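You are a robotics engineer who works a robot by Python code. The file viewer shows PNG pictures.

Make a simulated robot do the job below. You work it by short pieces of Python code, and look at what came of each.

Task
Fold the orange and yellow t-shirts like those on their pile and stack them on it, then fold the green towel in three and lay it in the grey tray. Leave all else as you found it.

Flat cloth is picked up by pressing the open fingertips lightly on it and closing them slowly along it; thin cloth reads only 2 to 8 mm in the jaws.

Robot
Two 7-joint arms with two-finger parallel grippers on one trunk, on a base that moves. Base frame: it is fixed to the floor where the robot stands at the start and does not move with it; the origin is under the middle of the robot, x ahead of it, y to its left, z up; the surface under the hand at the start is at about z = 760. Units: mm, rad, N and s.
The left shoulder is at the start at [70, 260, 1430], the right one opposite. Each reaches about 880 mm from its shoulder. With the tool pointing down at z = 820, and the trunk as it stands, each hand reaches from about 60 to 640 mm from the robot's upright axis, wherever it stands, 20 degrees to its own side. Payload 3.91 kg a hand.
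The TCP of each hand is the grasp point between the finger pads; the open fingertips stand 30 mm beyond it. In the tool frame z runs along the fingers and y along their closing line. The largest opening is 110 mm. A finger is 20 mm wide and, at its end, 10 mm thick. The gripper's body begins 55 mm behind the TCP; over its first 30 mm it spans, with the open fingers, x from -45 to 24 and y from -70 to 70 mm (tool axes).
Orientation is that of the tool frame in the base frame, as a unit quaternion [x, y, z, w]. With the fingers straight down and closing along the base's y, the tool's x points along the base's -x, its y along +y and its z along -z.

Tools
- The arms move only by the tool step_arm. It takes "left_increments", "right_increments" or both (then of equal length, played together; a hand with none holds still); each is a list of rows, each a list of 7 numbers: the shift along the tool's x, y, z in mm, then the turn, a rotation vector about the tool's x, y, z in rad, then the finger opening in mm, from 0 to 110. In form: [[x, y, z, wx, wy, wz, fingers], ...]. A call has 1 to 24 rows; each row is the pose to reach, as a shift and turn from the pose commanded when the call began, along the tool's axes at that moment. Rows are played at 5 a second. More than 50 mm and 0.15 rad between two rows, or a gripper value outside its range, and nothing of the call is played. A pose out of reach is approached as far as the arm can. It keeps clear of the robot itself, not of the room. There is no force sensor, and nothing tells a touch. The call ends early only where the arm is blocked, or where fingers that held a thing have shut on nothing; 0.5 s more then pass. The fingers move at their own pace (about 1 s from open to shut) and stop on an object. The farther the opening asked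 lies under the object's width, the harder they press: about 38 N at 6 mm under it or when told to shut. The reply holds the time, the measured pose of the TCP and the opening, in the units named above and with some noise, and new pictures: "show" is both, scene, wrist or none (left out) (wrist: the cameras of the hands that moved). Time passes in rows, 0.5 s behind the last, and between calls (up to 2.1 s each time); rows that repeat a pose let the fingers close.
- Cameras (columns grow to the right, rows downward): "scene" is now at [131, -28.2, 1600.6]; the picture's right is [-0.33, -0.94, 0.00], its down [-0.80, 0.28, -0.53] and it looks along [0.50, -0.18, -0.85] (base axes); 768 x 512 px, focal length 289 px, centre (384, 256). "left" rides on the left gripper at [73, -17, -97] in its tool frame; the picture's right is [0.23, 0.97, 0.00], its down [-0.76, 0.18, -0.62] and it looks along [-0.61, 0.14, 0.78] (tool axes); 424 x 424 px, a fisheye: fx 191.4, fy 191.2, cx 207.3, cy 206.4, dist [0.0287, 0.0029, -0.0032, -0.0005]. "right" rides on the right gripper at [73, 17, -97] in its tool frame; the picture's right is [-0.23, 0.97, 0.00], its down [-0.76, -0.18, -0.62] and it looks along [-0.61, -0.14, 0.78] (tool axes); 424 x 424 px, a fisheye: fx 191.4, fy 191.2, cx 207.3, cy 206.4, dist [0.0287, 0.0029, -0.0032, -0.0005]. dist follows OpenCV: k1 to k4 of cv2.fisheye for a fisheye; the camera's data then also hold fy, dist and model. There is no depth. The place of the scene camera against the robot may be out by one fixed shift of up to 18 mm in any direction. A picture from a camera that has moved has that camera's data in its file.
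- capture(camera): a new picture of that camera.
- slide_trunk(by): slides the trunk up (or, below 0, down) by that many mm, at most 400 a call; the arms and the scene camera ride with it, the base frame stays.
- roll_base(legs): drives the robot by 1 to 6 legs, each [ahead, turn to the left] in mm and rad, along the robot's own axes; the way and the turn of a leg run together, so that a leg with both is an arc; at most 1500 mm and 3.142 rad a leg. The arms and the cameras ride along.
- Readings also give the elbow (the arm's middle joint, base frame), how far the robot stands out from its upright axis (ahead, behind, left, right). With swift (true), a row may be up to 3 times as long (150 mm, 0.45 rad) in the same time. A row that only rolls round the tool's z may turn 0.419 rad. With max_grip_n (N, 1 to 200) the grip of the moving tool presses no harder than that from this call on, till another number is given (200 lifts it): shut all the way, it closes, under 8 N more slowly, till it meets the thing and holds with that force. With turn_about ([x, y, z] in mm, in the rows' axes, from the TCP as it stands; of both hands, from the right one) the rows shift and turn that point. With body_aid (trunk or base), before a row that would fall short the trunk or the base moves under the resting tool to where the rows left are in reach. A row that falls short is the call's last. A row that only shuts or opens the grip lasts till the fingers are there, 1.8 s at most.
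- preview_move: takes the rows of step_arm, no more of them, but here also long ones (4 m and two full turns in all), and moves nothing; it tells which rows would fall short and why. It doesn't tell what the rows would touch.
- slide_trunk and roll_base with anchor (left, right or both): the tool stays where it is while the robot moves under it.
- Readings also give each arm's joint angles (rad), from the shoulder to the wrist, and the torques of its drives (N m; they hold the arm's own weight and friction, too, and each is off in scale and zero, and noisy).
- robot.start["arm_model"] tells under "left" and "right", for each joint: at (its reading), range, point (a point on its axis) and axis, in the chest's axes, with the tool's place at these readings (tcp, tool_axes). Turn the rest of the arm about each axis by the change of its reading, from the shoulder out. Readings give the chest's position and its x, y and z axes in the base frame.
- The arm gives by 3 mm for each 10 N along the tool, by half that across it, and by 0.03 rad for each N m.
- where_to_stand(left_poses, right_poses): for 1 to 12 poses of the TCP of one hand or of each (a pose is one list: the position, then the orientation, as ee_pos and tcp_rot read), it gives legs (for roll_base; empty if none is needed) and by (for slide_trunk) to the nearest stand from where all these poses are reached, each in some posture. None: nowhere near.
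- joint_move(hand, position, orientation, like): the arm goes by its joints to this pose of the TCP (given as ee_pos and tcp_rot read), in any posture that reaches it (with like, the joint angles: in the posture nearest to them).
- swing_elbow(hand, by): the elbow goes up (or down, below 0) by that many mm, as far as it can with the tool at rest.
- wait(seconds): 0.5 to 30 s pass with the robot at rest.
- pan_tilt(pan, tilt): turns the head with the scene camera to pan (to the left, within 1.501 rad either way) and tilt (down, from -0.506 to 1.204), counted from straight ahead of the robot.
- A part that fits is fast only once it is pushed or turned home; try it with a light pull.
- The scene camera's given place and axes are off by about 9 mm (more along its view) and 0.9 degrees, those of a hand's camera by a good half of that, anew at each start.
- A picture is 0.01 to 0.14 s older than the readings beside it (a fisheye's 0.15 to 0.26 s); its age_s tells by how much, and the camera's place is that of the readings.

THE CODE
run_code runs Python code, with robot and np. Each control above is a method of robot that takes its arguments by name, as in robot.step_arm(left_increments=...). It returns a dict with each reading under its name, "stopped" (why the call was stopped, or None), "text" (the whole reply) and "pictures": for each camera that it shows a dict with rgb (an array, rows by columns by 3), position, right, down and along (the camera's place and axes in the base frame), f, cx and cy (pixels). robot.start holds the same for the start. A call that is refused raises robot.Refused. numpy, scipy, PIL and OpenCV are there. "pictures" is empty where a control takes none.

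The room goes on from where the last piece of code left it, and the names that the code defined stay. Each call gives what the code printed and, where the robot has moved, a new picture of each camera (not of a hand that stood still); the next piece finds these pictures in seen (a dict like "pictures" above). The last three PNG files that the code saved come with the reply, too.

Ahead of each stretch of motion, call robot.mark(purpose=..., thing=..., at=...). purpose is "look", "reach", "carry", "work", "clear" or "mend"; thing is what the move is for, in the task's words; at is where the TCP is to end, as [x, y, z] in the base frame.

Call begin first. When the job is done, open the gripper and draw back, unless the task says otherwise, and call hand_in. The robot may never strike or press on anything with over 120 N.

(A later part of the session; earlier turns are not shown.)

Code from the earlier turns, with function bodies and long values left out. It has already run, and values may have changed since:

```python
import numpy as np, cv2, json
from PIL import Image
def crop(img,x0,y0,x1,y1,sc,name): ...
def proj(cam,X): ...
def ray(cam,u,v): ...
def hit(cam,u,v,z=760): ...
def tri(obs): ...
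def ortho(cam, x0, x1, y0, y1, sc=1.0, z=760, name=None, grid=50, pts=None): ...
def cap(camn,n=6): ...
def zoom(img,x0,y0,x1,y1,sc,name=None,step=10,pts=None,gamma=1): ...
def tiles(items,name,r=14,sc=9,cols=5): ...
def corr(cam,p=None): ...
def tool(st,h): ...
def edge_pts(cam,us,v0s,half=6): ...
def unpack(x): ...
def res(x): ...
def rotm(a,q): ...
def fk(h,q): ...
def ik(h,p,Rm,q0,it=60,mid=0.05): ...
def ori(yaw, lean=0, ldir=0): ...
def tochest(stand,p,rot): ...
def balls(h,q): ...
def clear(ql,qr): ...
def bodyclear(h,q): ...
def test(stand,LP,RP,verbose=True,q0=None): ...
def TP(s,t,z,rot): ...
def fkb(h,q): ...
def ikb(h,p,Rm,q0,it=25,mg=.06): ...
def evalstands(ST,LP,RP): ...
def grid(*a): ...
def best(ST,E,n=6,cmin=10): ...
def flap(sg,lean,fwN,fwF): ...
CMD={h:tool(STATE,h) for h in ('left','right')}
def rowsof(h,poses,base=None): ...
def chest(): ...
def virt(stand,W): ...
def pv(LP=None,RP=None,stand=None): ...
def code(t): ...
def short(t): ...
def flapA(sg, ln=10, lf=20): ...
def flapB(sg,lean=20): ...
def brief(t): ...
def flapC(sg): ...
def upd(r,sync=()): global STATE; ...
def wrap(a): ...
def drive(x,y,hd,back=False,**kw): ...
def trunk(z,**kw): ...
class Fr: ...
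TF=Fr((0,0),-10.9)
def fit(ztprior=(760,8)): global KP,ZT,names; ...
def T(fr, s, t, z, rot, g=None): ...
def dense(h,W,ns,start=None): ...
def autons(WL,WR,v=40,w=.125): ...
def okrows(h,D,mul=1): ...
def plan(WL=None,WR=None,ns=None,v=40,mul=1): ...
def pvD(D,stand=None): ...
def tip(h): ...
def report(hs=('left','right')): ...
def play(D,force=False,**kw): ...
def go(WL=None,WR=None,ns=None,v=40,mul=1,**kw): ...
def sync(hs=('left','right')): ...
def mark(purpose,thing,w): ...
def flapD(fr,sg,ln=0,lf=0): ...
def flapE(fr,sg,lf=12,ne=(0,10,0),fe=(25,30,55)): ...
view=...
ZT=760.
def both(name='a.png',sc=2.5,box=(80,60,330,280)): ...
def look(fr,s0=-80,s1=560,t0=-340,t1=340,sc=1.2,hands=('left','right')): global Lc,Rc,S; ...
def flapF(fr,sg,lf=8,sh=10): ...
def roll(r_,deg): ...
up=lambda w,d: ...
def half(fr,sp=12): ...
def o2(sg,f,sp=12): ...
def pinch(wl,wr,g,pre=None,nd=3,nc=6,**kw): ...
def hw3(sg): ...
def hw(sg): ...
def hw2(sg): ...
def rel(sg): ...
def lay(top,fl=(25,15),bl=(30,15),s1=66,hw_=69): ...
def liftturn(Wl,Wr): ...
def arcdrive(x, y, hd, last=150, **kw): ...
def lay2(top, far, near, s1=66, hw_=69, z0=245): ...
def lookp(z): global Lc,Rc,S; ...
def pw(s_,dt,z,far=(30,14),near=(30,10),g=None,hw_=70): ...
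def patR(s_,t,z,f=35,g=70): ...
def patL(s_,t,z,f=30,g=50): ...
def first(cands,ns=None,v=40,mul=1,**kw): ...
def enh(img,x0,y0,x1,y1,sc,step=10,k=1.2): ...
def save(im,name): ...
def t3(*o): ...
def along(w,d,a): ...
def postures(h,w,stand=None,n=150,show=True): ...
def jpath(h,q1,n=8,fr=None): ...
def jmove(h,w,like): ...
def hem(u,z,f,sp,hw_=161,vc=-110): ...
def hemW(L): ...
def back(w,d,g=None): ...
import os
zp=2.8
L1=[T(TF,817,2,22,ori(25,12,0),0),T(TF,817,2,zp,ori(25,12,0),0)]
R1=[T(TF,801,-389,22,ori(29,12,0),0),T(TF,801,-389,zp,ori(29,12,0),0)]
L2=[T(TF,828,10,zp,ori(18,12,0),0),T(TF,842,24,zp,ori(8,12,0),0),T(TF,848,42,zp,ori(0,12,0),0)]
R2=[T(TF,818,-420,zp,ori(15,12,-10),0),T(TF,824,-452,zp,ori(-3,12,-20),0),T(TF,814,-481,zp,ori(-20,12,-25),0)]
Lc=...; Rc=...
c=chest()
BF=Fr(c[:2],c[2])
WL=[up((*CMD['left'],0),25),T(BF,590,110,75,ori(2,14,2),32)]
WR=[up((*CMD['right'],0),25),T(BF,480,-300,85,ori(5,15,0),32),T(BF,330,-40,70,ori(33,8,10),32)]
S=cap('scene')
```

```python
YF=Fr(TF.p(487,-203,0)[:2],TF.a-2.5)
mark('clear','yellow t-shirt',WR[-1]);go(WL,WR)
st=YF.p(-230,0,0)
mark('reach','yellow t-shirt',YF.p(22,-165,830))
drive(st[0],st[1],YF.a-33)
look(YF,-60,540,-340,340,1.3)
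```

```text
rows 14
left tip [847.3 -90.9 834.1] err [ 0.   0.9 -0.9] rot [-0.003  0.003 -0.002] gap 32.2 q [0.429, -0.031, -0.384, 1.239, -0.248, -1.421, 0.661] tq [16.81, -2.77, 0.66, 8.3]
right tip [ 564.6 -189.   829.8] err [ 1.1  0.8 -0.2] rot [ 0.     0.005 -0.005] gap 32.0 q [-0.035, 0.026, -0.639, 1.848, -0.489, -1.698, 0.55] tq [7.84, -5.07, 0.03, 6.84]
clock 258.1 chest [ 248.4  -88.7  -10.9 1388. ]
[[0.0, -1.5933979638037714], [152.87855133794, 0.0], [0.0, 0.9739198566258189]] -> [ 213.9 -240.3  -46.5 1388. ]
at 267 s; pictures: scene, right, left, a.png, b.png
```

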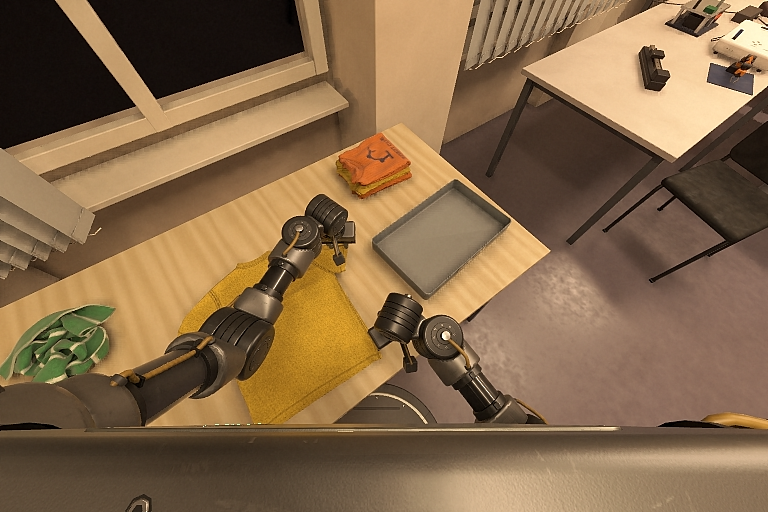

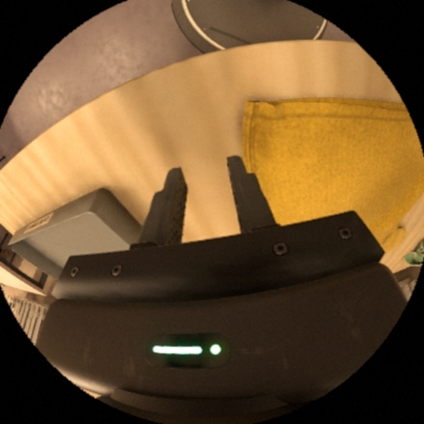

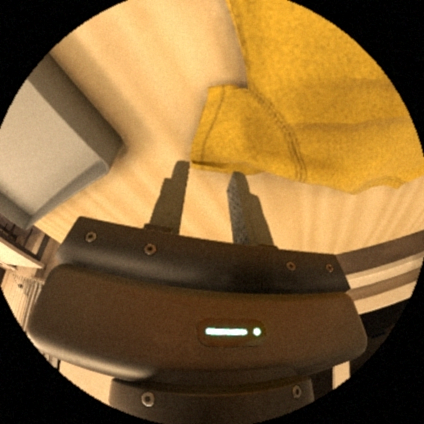

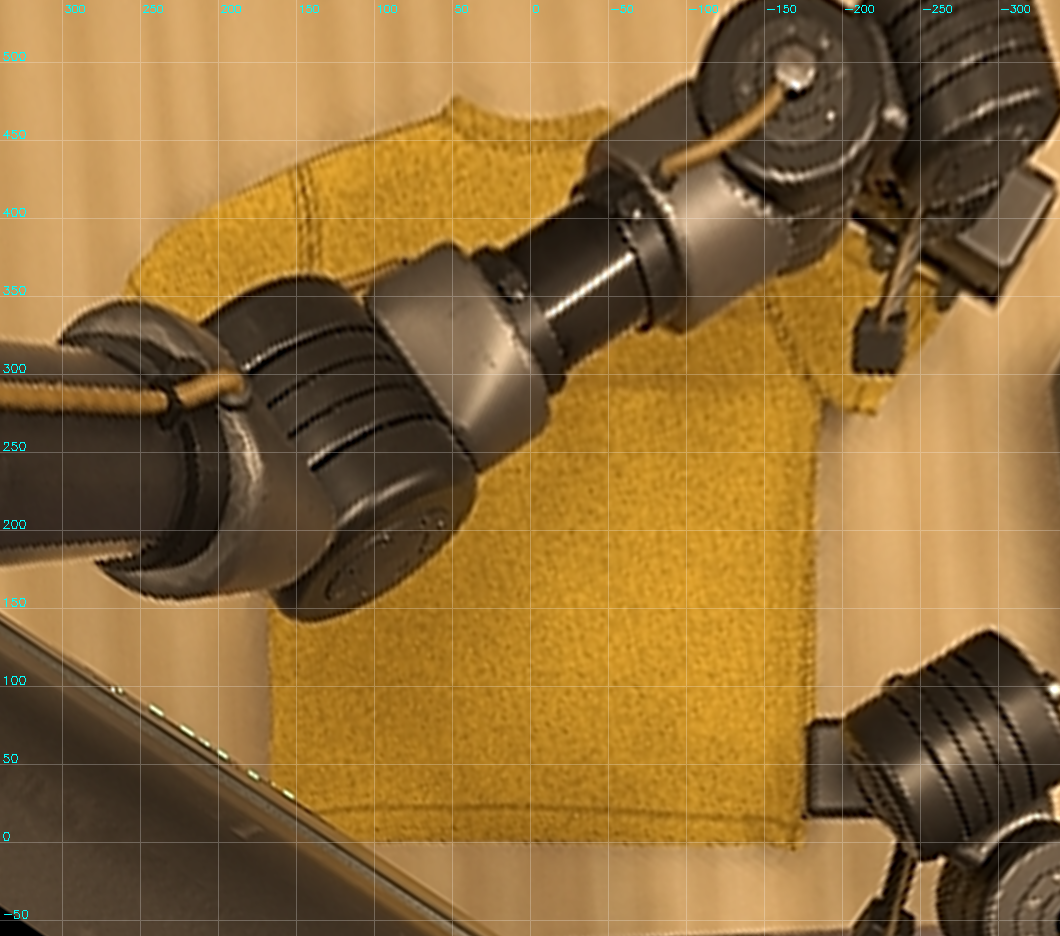

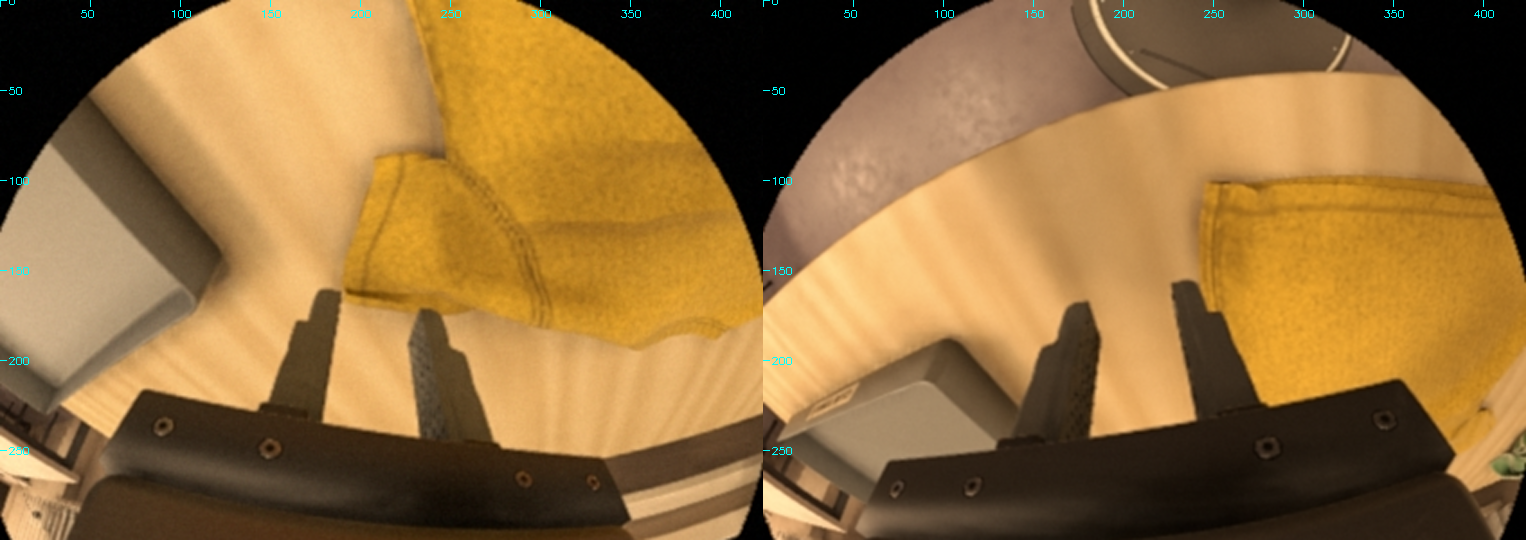

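```python
def two(fr,boxL,boxR,sc=3.2,z=4,name='a.png'):
    ims=[]
    for c_,b in ((Lc,boxL),(Rc,boxR)):
        view(fr,c_,*b,sc,'t.png',z=ZT+z,grid=20);ims.append(np.array(Image.open('t.png').convert('RGB')))
    os.remove('t.png');save(ims,name)
two(YF,(220,460,-320,-100),(-60,180,-260,-40))
```

```text
at 267 s; pictures: a.png
```

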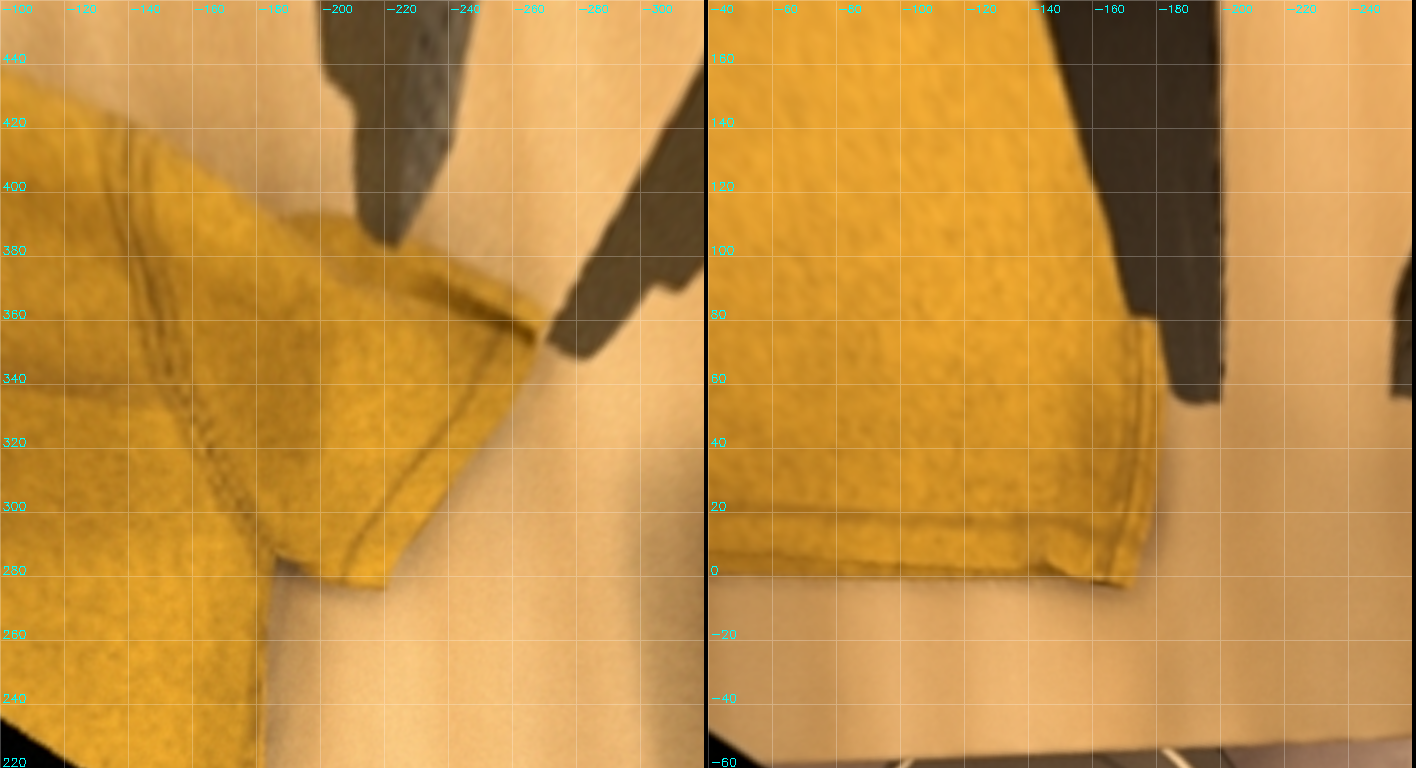

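```python
wl=T(YF,339,-250,1.2,roll(ori(-31,10,-31),1.5));wr=T(YF,25,-172,-0.6,roll(ori(-3),1.5))
for w in (wl,wr):
    y=w[1].apply([0,1,0]);print(YF.R.inv().apply(y).round(3))
```

```text
[ 0.519  0.855 -0.026]
[ 0.052  0.998 -0.026]
at 267 s; pictures: none, as the robot has not moved
```

```python
wl=T(YF,339,-250,1.2,roll(ori(-31,10,-31),-1.8));wr=T(YF,25,-172,-0.6,roll(ori(-3),-1.8))
def sidefold(fr,sg,sN,tN,sF,tF,m,zN=58,zF=132,yawF=25):
    # m: mirror line (t); tN,tF: where the pinched points lie now
    eN=2*m-tN;eF=2*m-tF;N=[];F=[]
    for k in (.25,.5,.75,1):
        a=np.pi*k;cN=m+(tN-m)*np.cos(a);cF=m+(tF-m)*np.cos(a)
        N.append(T(fr,sN,cN,zN*np.sin(a)+14*k,ori(0,12*k,sg*(30-15*k)),0))
        F.append(T(fr,sF+4*k,cF,zF*np.sin(a)+15*k,ori(sg*(31-(31+yawF)*k),10+18*min(1,1.6*k),sg*(31+19*k)),0))
    return N,F
N,F=sidefold(YF,-1,25,-172,339,-250,-99)
print(pvD(plan([up(wl,20),wl]+F,[up(wr,20),wr]+N)))
mark('reach','yellow t-shirt',wr)
pinch(wl,wr,32,pre=([up(wl,22)],[up(wr,22)]),nd=2,nc=6)
look(YF,-60,540,-340,340,1.3);two(YF,(220,460,-320,-100),(-60,180,-260,-40),name='b.png')
```

```text
every row is in reach
rows 12
left tip [ 711.8 -613.6  764.1] err [ 0.1 -0.3  2.9] rot [-0.003  0.    -0.003] gap 3.2 q [0.625, -0.106, -0.443, 0.661, -0.162, -1.124, 0.627] tq [17.77, -3.42, 0.77, 6.47]
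right tip [ 424.8 -464.3  761.7] err [0.5 0.1 2.3] rot [ 0.003 -0.002 -0.001] gap 2.5 q [0.007, -0.047, -0.674, 1.536, -0.433, -1.564, 0.583] tq [6.58, -4.68, 0.39, 4.86]
clock 271.4 chest [ 213.1 -239.3  -46.5 1388. ]
at 271 s; pictures: scene, right, left, a.png, b.png
```

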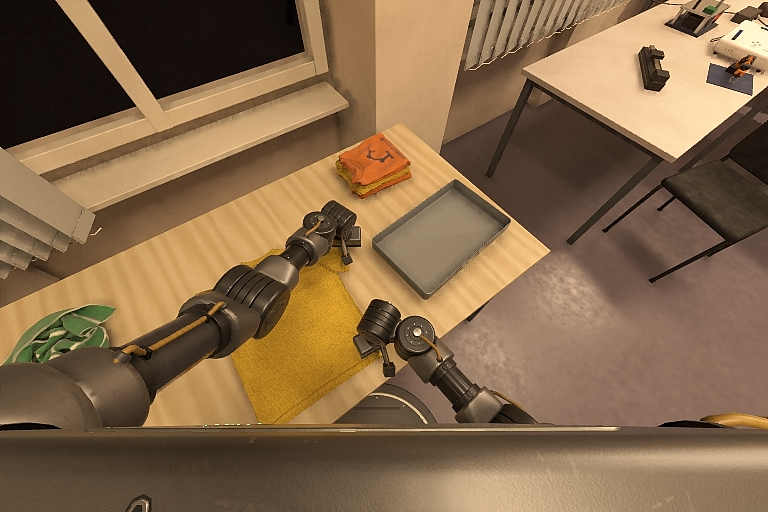

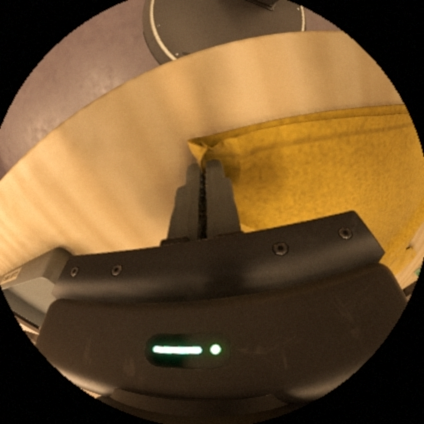

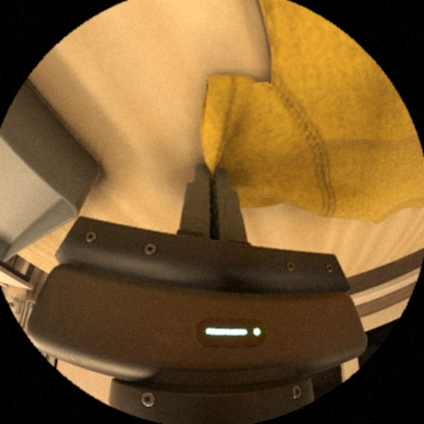

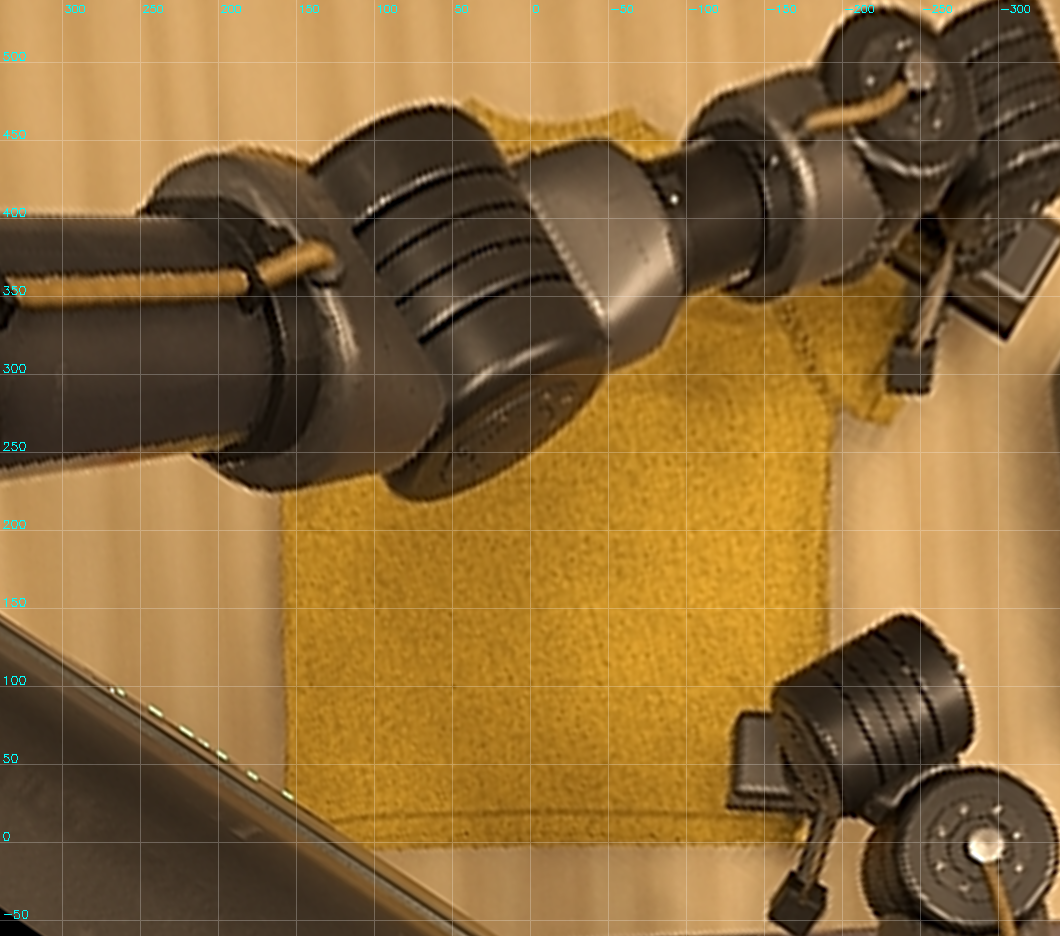

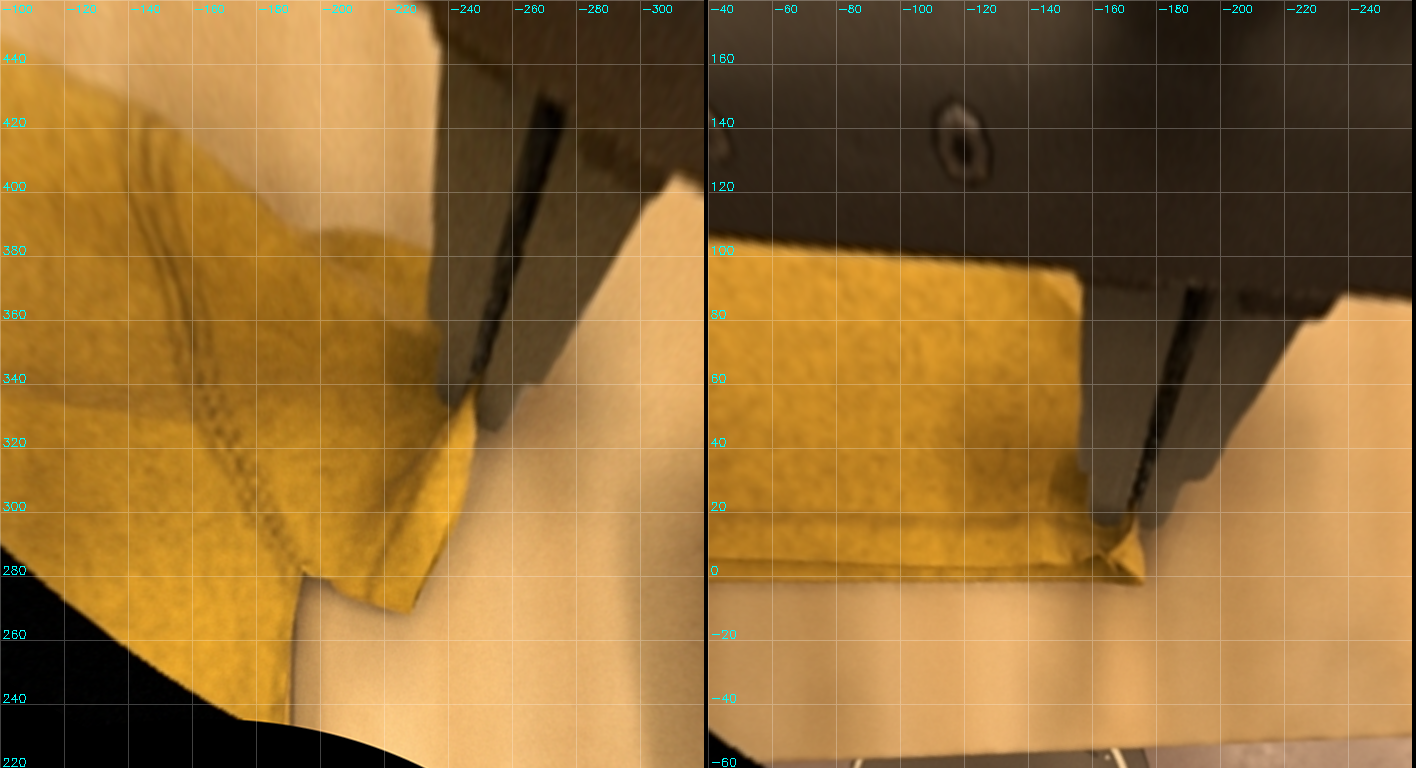

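```python
N,F=sidefold(YF,-1,25,-172,339,-250,-110,zN=52,zF=128)
mark('work','yellow t-shirt',F[-1])
go(F,N,ns=[3,3,3,3],v=35)
look(YF,-60,540,-340,340,1.3)
```

```text
rows 14
left tip [ 780.3 -341.4  775.4] err [-0.1  0.3  0.4] rot [ 0.001 -0.003 -0.003] gap 3.1 q [-0.002, -0.045, 0.585, 1.559, -0.777, -1.084, 1.189] tq [7.5, 2.72, -0.39, 8.45]
right tip [ 452.5 -344.5  774.1] err [-0.5 -0.6  0.1] rot [-0.    -0.002 -0.006] gap 2.5 q [0.222, -0.031, -1.403, 1.511, -0.267, -1.478, 1.103] tq [6.93, -7.52, 1.8, 6.96]
clock 275.4 chest [ 213.4 -240.   -46.5 1388. ]
at 275 s; pictures: scene, right, left, a.png, b.png
```

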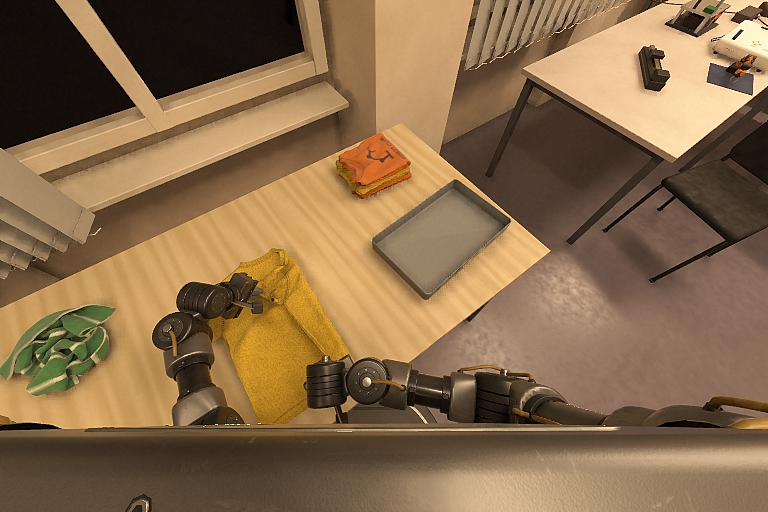

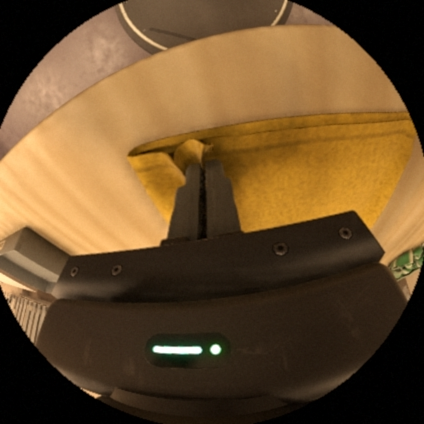

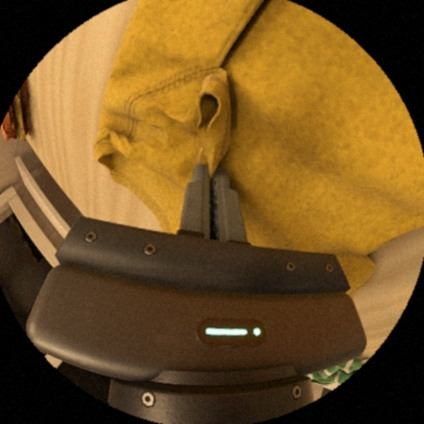

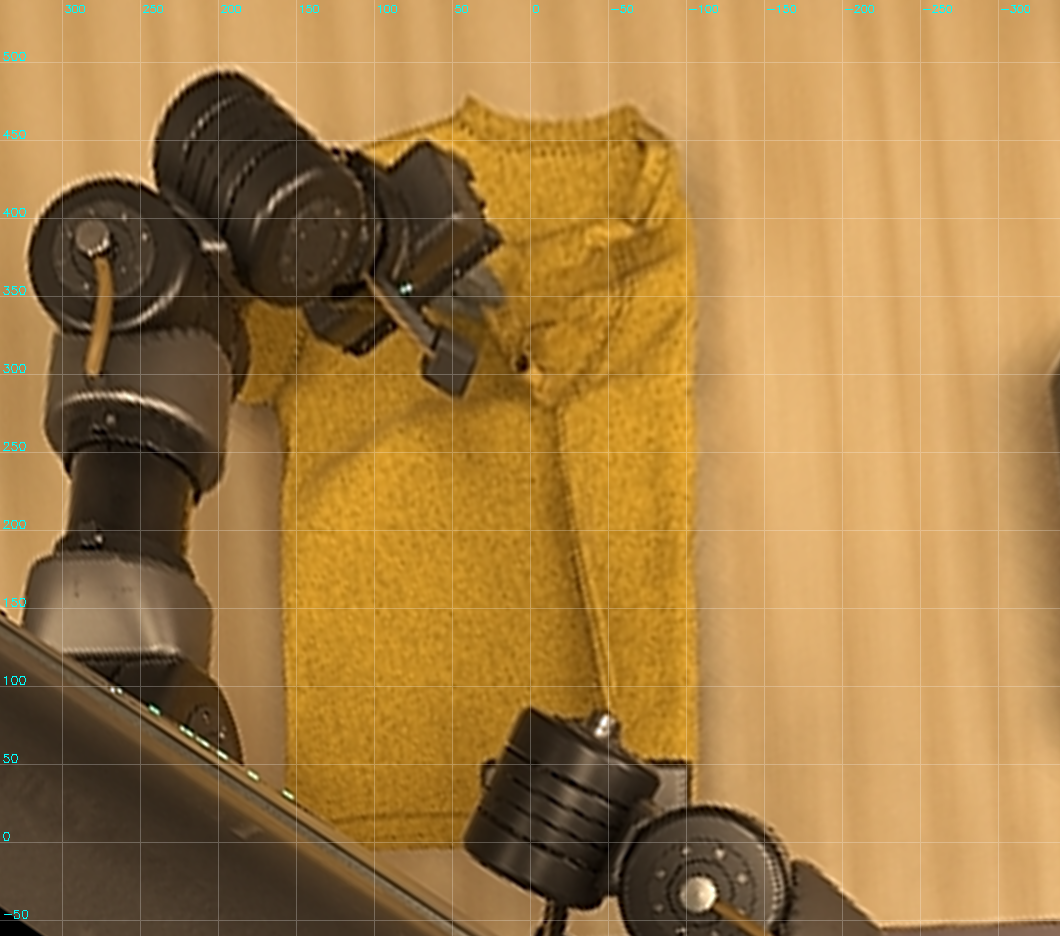

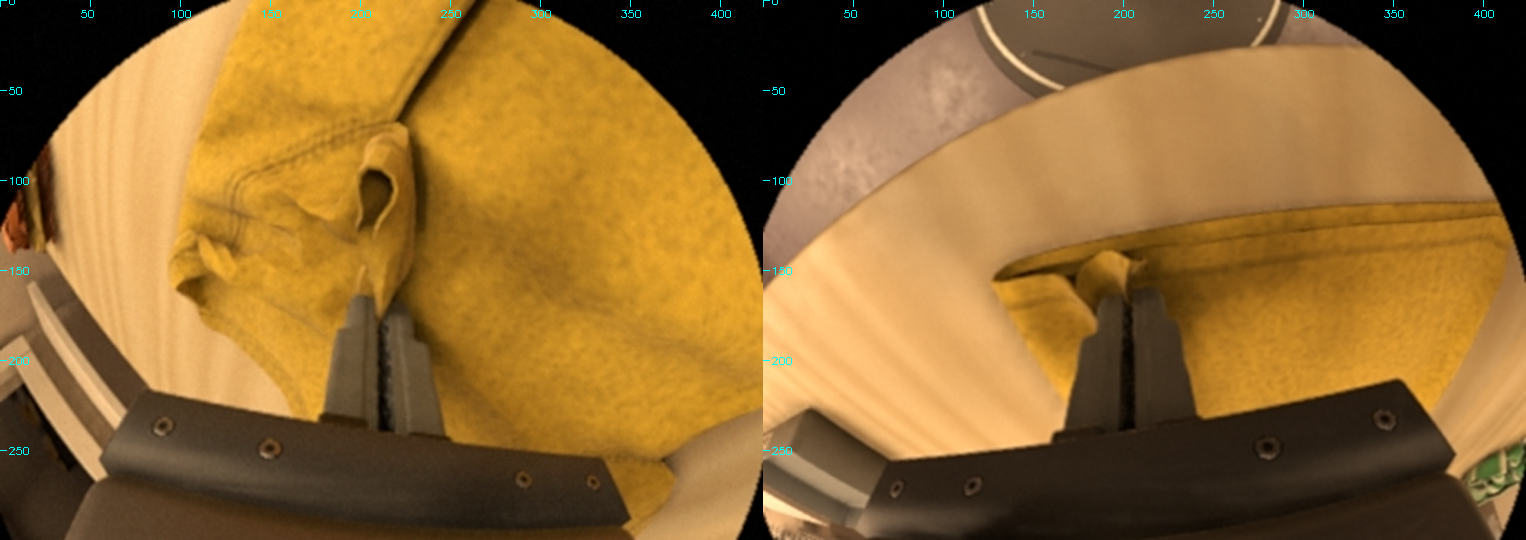

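```python
n=np.array([-.47,.88]);p=np.array([343,30.])
oF=ori(28,12,10)
FL=[T(YF,*(p+3*n),14,ori(26,20,-35),22),T(YF,*(p+18*n),12,oF,26),T(YF,*(p+52*n),11,oF,26),T(YF,*(p+62*n),45,oF,32)]
oN=ori(0,8,0)
NR=[T(YF,25,-47,12,ori(0,10,-10),22),T(YF,25,-34,10,oN,26),T(YF,25,-3,9.5,oN,26),T(YF,32,3,45,ori(0,12,0),32)]
D=plan(FL,NR,ns=[2,2,3,2]);print(pvD(D))
```

```text
right hand would fall short: row 7, 8, 9 (row 7: the arm would meet the robot's body; short by 8.0 mm and 0.0 rad; the last pose is in reach with the trunk moved by -650.0 mm; with body_aid the robot looks for a place from which the rows are in reach)
at 275 s; pictures: scene
```

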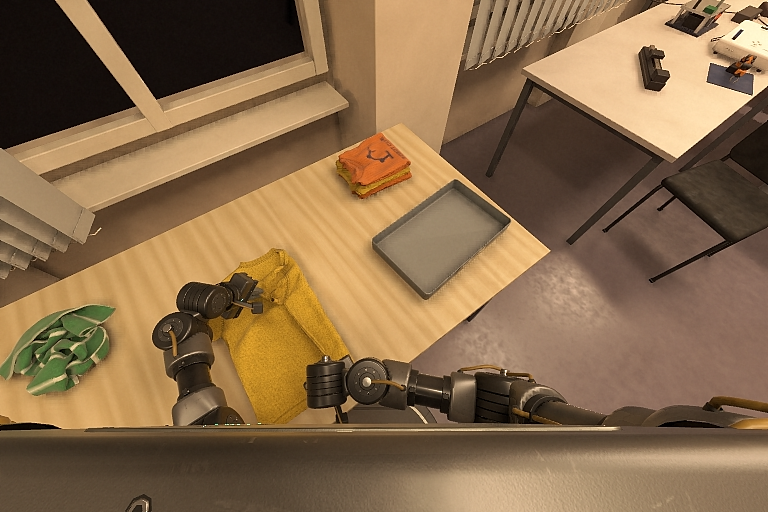

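```python
C=[]
for ln,ld in ((14,60),(18,65),(22,70)):
    oN=ori(0,ln,ld);dz=18*np.sin(np.radians(ln))*np.sin(np.radians(ld))
    C.append((FL,[T(YF,25,-47,13,ori(0,12,10),22),T(YF,25,-34,10+dz,oN,26),T(YF,25,-6,9.5+dz,oN,26),T(YF,36,-6,48,oN,32)]))
mark('clear','yellow t-shirt',FL[-1])
first(C,ns=[2,2,3,2])
look(YF,-60,540,-340,340,1.3)
```

```text
candidate 0
rows 9
left tip [ 765.1 -281.8  804.7] err [ 0.4  0.  -0.2] rot [0.    0.001 0.003] gap 32.2 q [-0.084, 0.112, 0.182, 1.772, -0.269, -1.536, 1.178] tq [7.72, 4.48, 0.88, 8.75]
right tip [ 474.4 -305.8  808.2] err [ 0.9 -0.2  0.2] rot [ 0.003  0.002 -0.004] gap 32.5 q [0.463, -0.143, -1.384, 1.431, -1.246, -1.065, 2.114] tq [10.4, -9.86, 3.97, 5.85]
clock 278.9 chest [ 214.5 -240.   -46.5 1387.8]
at 279 s; pictures: scene, right, left, a.png, b.png
```

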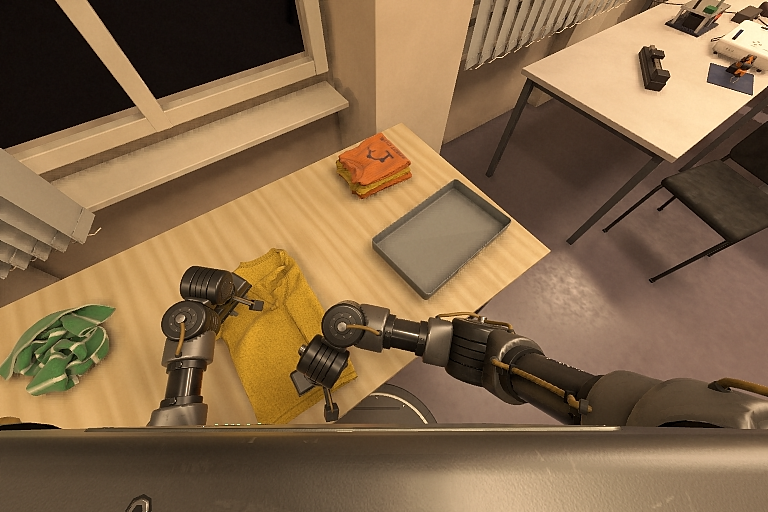

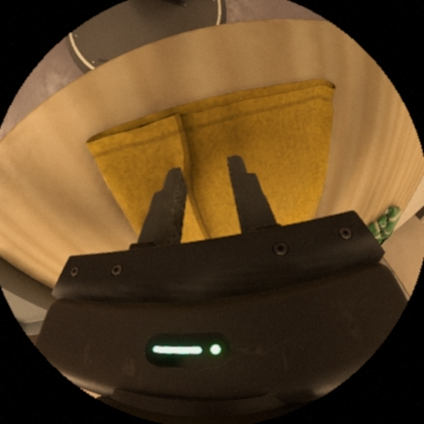

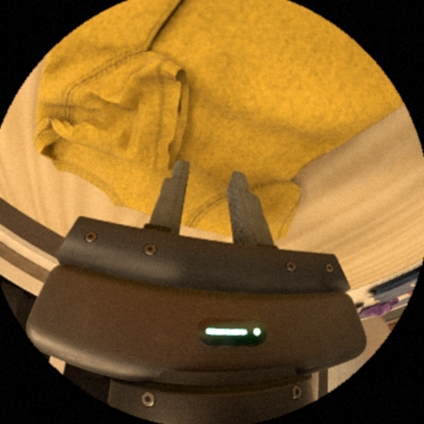

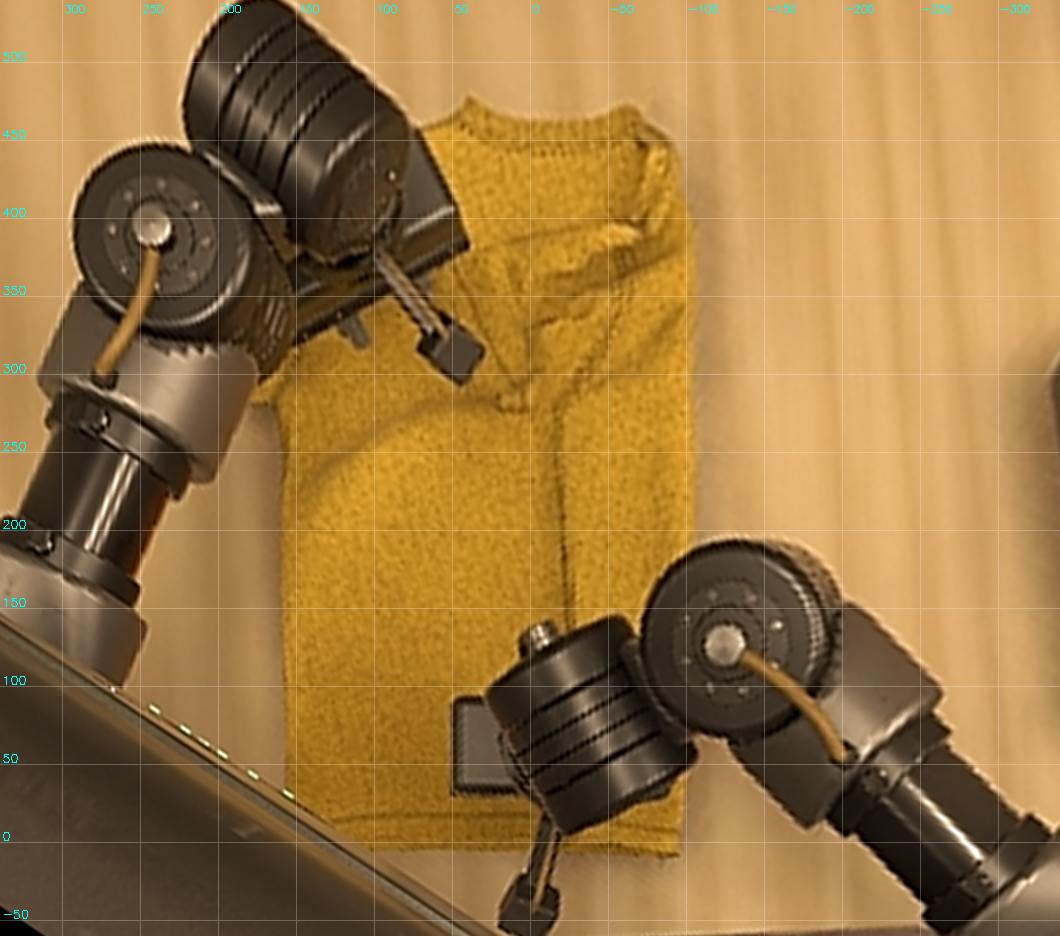

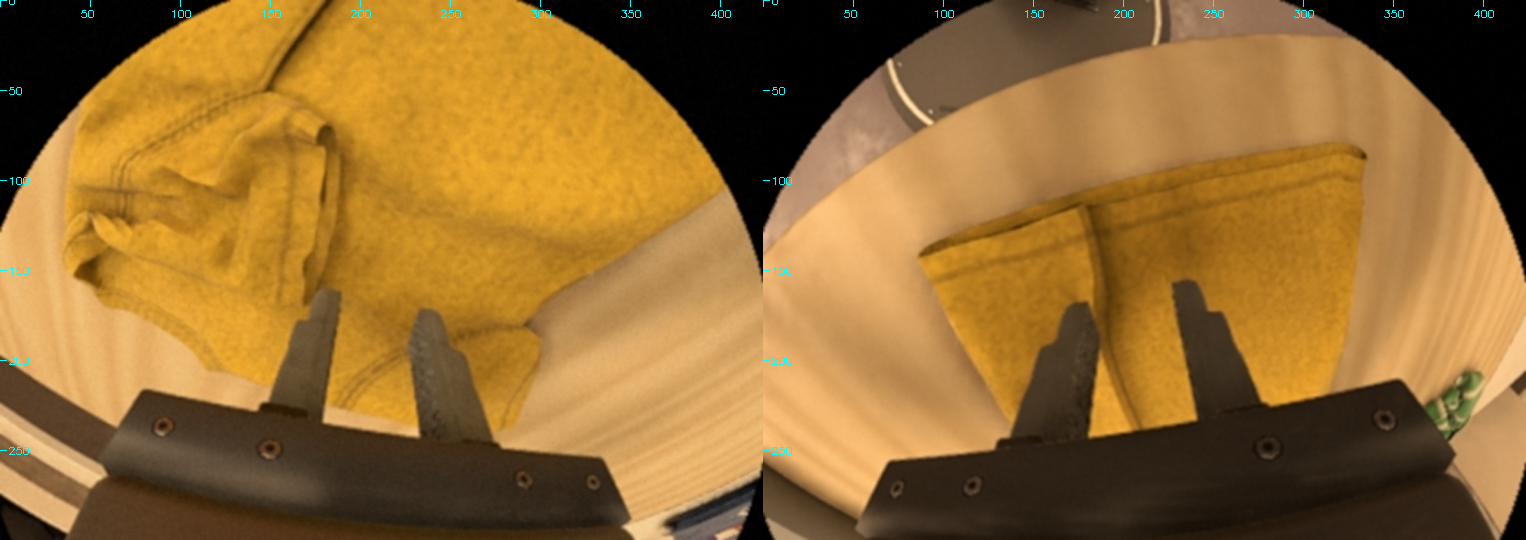

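```python
c=chest();BF=Fr(c[:2],c[2])
C=[([T(BF,390,270,75,ori(30,12,10),32),T(BF,320,45,65,ori(-26,ln,-10),32)],[T(BF,340,-50,75,ori(25,15,20),32),T(BF,585,-45,70,ori(5,15,5),32)]) for ln in (8,14)]
mark('reach','yellow t-shirt',YF.p(335,235,830))
if first(C):
    drive(c[0],c[1],YF.a+26)
    look(YF,-60,540,-340,340,1.3);two(YF,(-60,180,20,240),(220,460,80,300),name='b.png')
```

```text
candidate 0
rows 14
left tip [ 466.6 -440.9  824.7] err [-0.9  0.3 -0.3] rot [ 0.003 -0.006 -0.002] gap 32.2 q [-0.066, 0.0, -0.546, 1.847, -0.777, -1.698, 0.852] tq [5.02, -5.44, -0.28, 8.31]
right tip [ 583.8 -696.1  830.2] err [-0.5 -0.6  0.2] rot [ 0.002 -0.003  0.001] gap 32.5 q [1.061, 0.051, -1.62, 0.976, -0.99, -0.546, 2.253] tq [21.91, -1.89, 5.39, 2.06]
clock 282.4 chest [ 213.3 -240.   -46.5 1387.4]
[[0.0, 1.032112311663402]] -> [ 214.2 -240.4   12.7 1387.4]
at 286 s; pictures: scene, right, left, a.png, b.png
```

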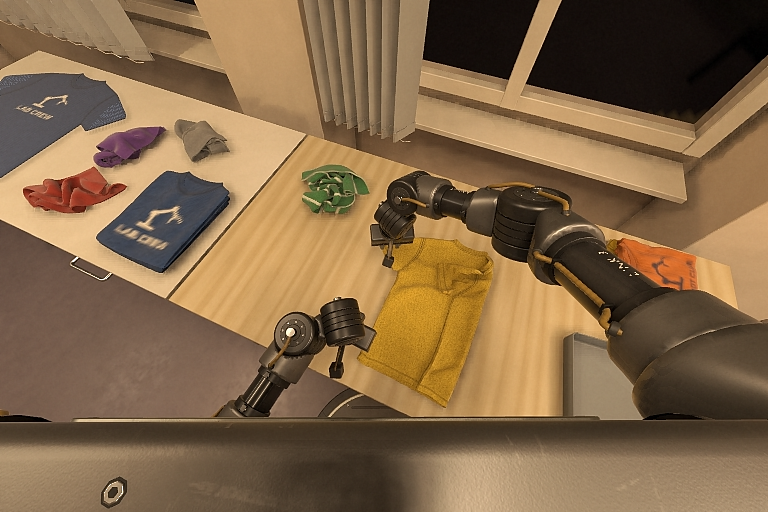

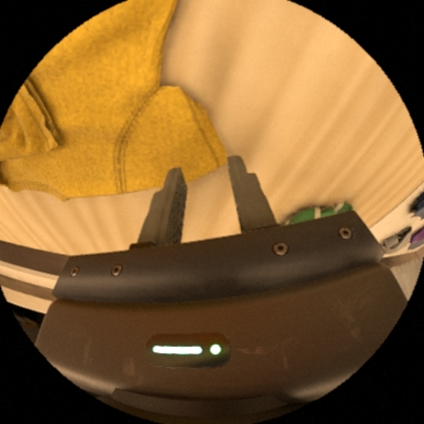

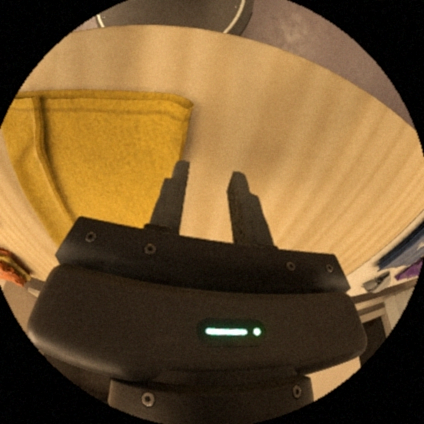

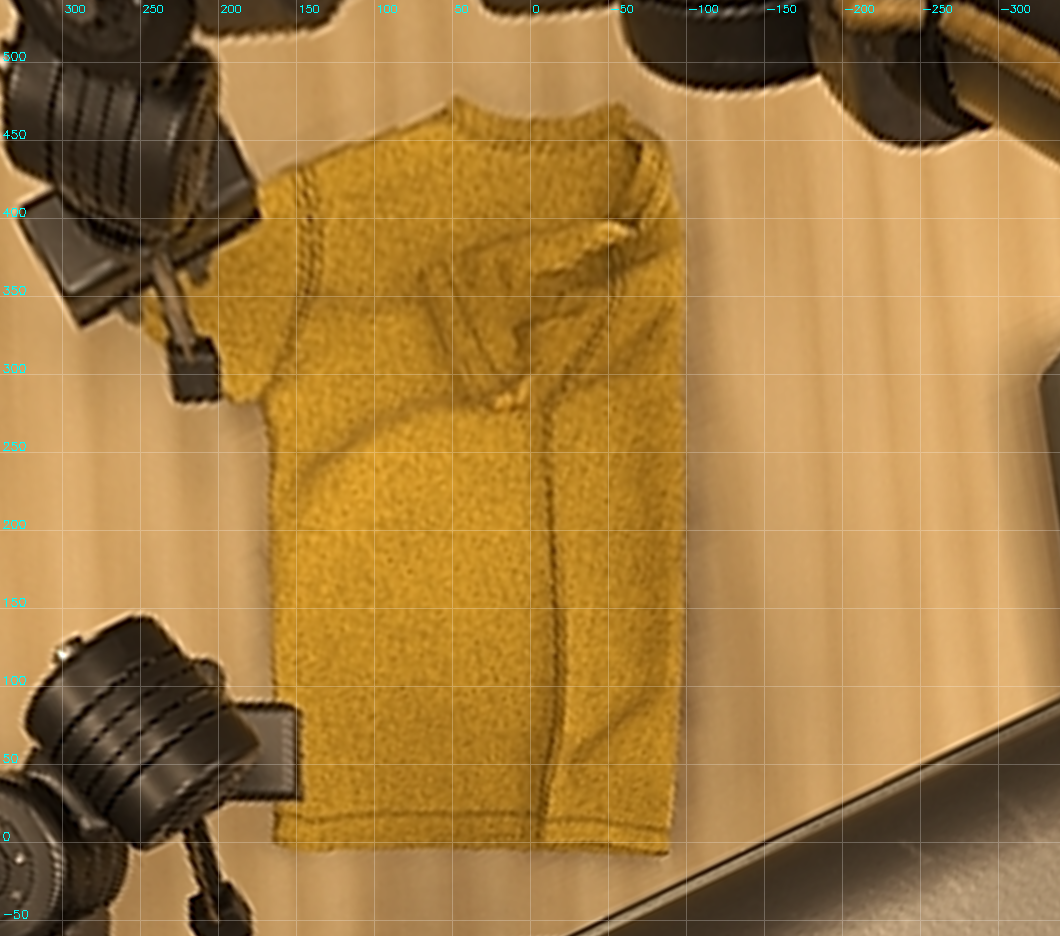

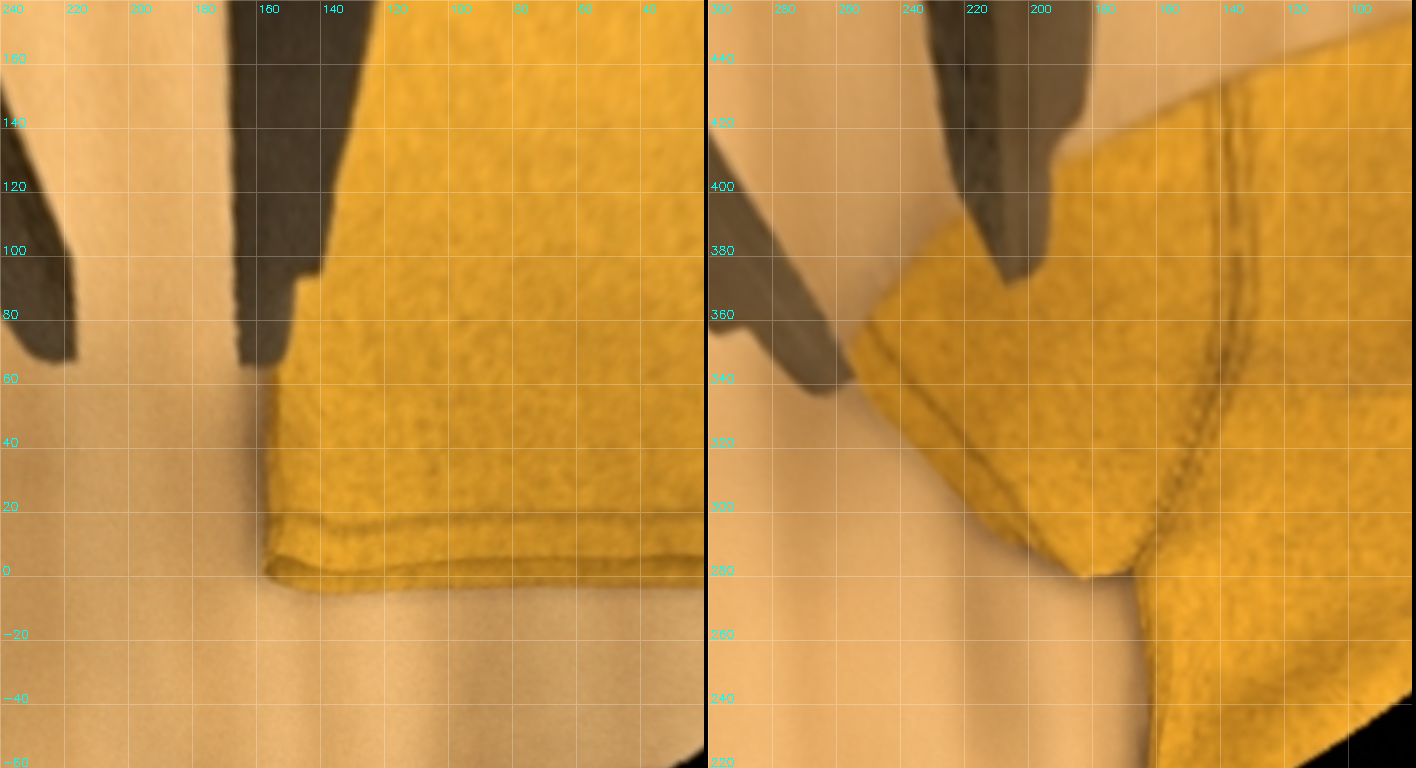

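```python
wr=T(YF,335.5,237.5,1.2,roll(ori(38,10,38),1.8));wl=T(YF,25,151,-0.6,roll(ori(0),1.8))
N,F=sidefold(YF,1,25,151,335.5,237.5,88,zN=52,zF=128)
t=pvD(plan([up(wl,20),wl]+N,[up(wr,20),wr]+F));print(t)
if 'every row' in t:
    mark('reach','yellow t-shirt',wr)
    pinch(wl,wr,32,pre=([up(wl,22)],[up(wr,22)]),nd=2,nc=6)
    look(YF,-60,540,-340,340,1.3);two(YF,(-60,180,-120,240),(220,460,-120,300),2,name='b.png')
```

```text
every row is in reach
rows 12
left tip [ 499.7 -151.1  762.4] err [ 0.5 -0.6  3. ] rot [-0.005 -0.001  0.003] gap 2.7 q [-0.026, -0.031, -0.567, 1.585, -0.742, -1.576, 0.855] tq [4.25, -2.14, -0.35, 5.01]
right tip [ 821.8 -138.8  763.5] err [ 0.6 -0.5  2.3] rot [-0.003  0.002 -0.002] gap 2.3 q [0.763, -0.26, -0.466, 0.323, -0.106, -0.955, 0.408] tq [18.84, -5.42, 0.66, 5.13]
clock 292.1 chest [ 213.  -240.3   12.6 1386.9]
at 292 s; pictures: scene, right, left, a.png, b.png
```

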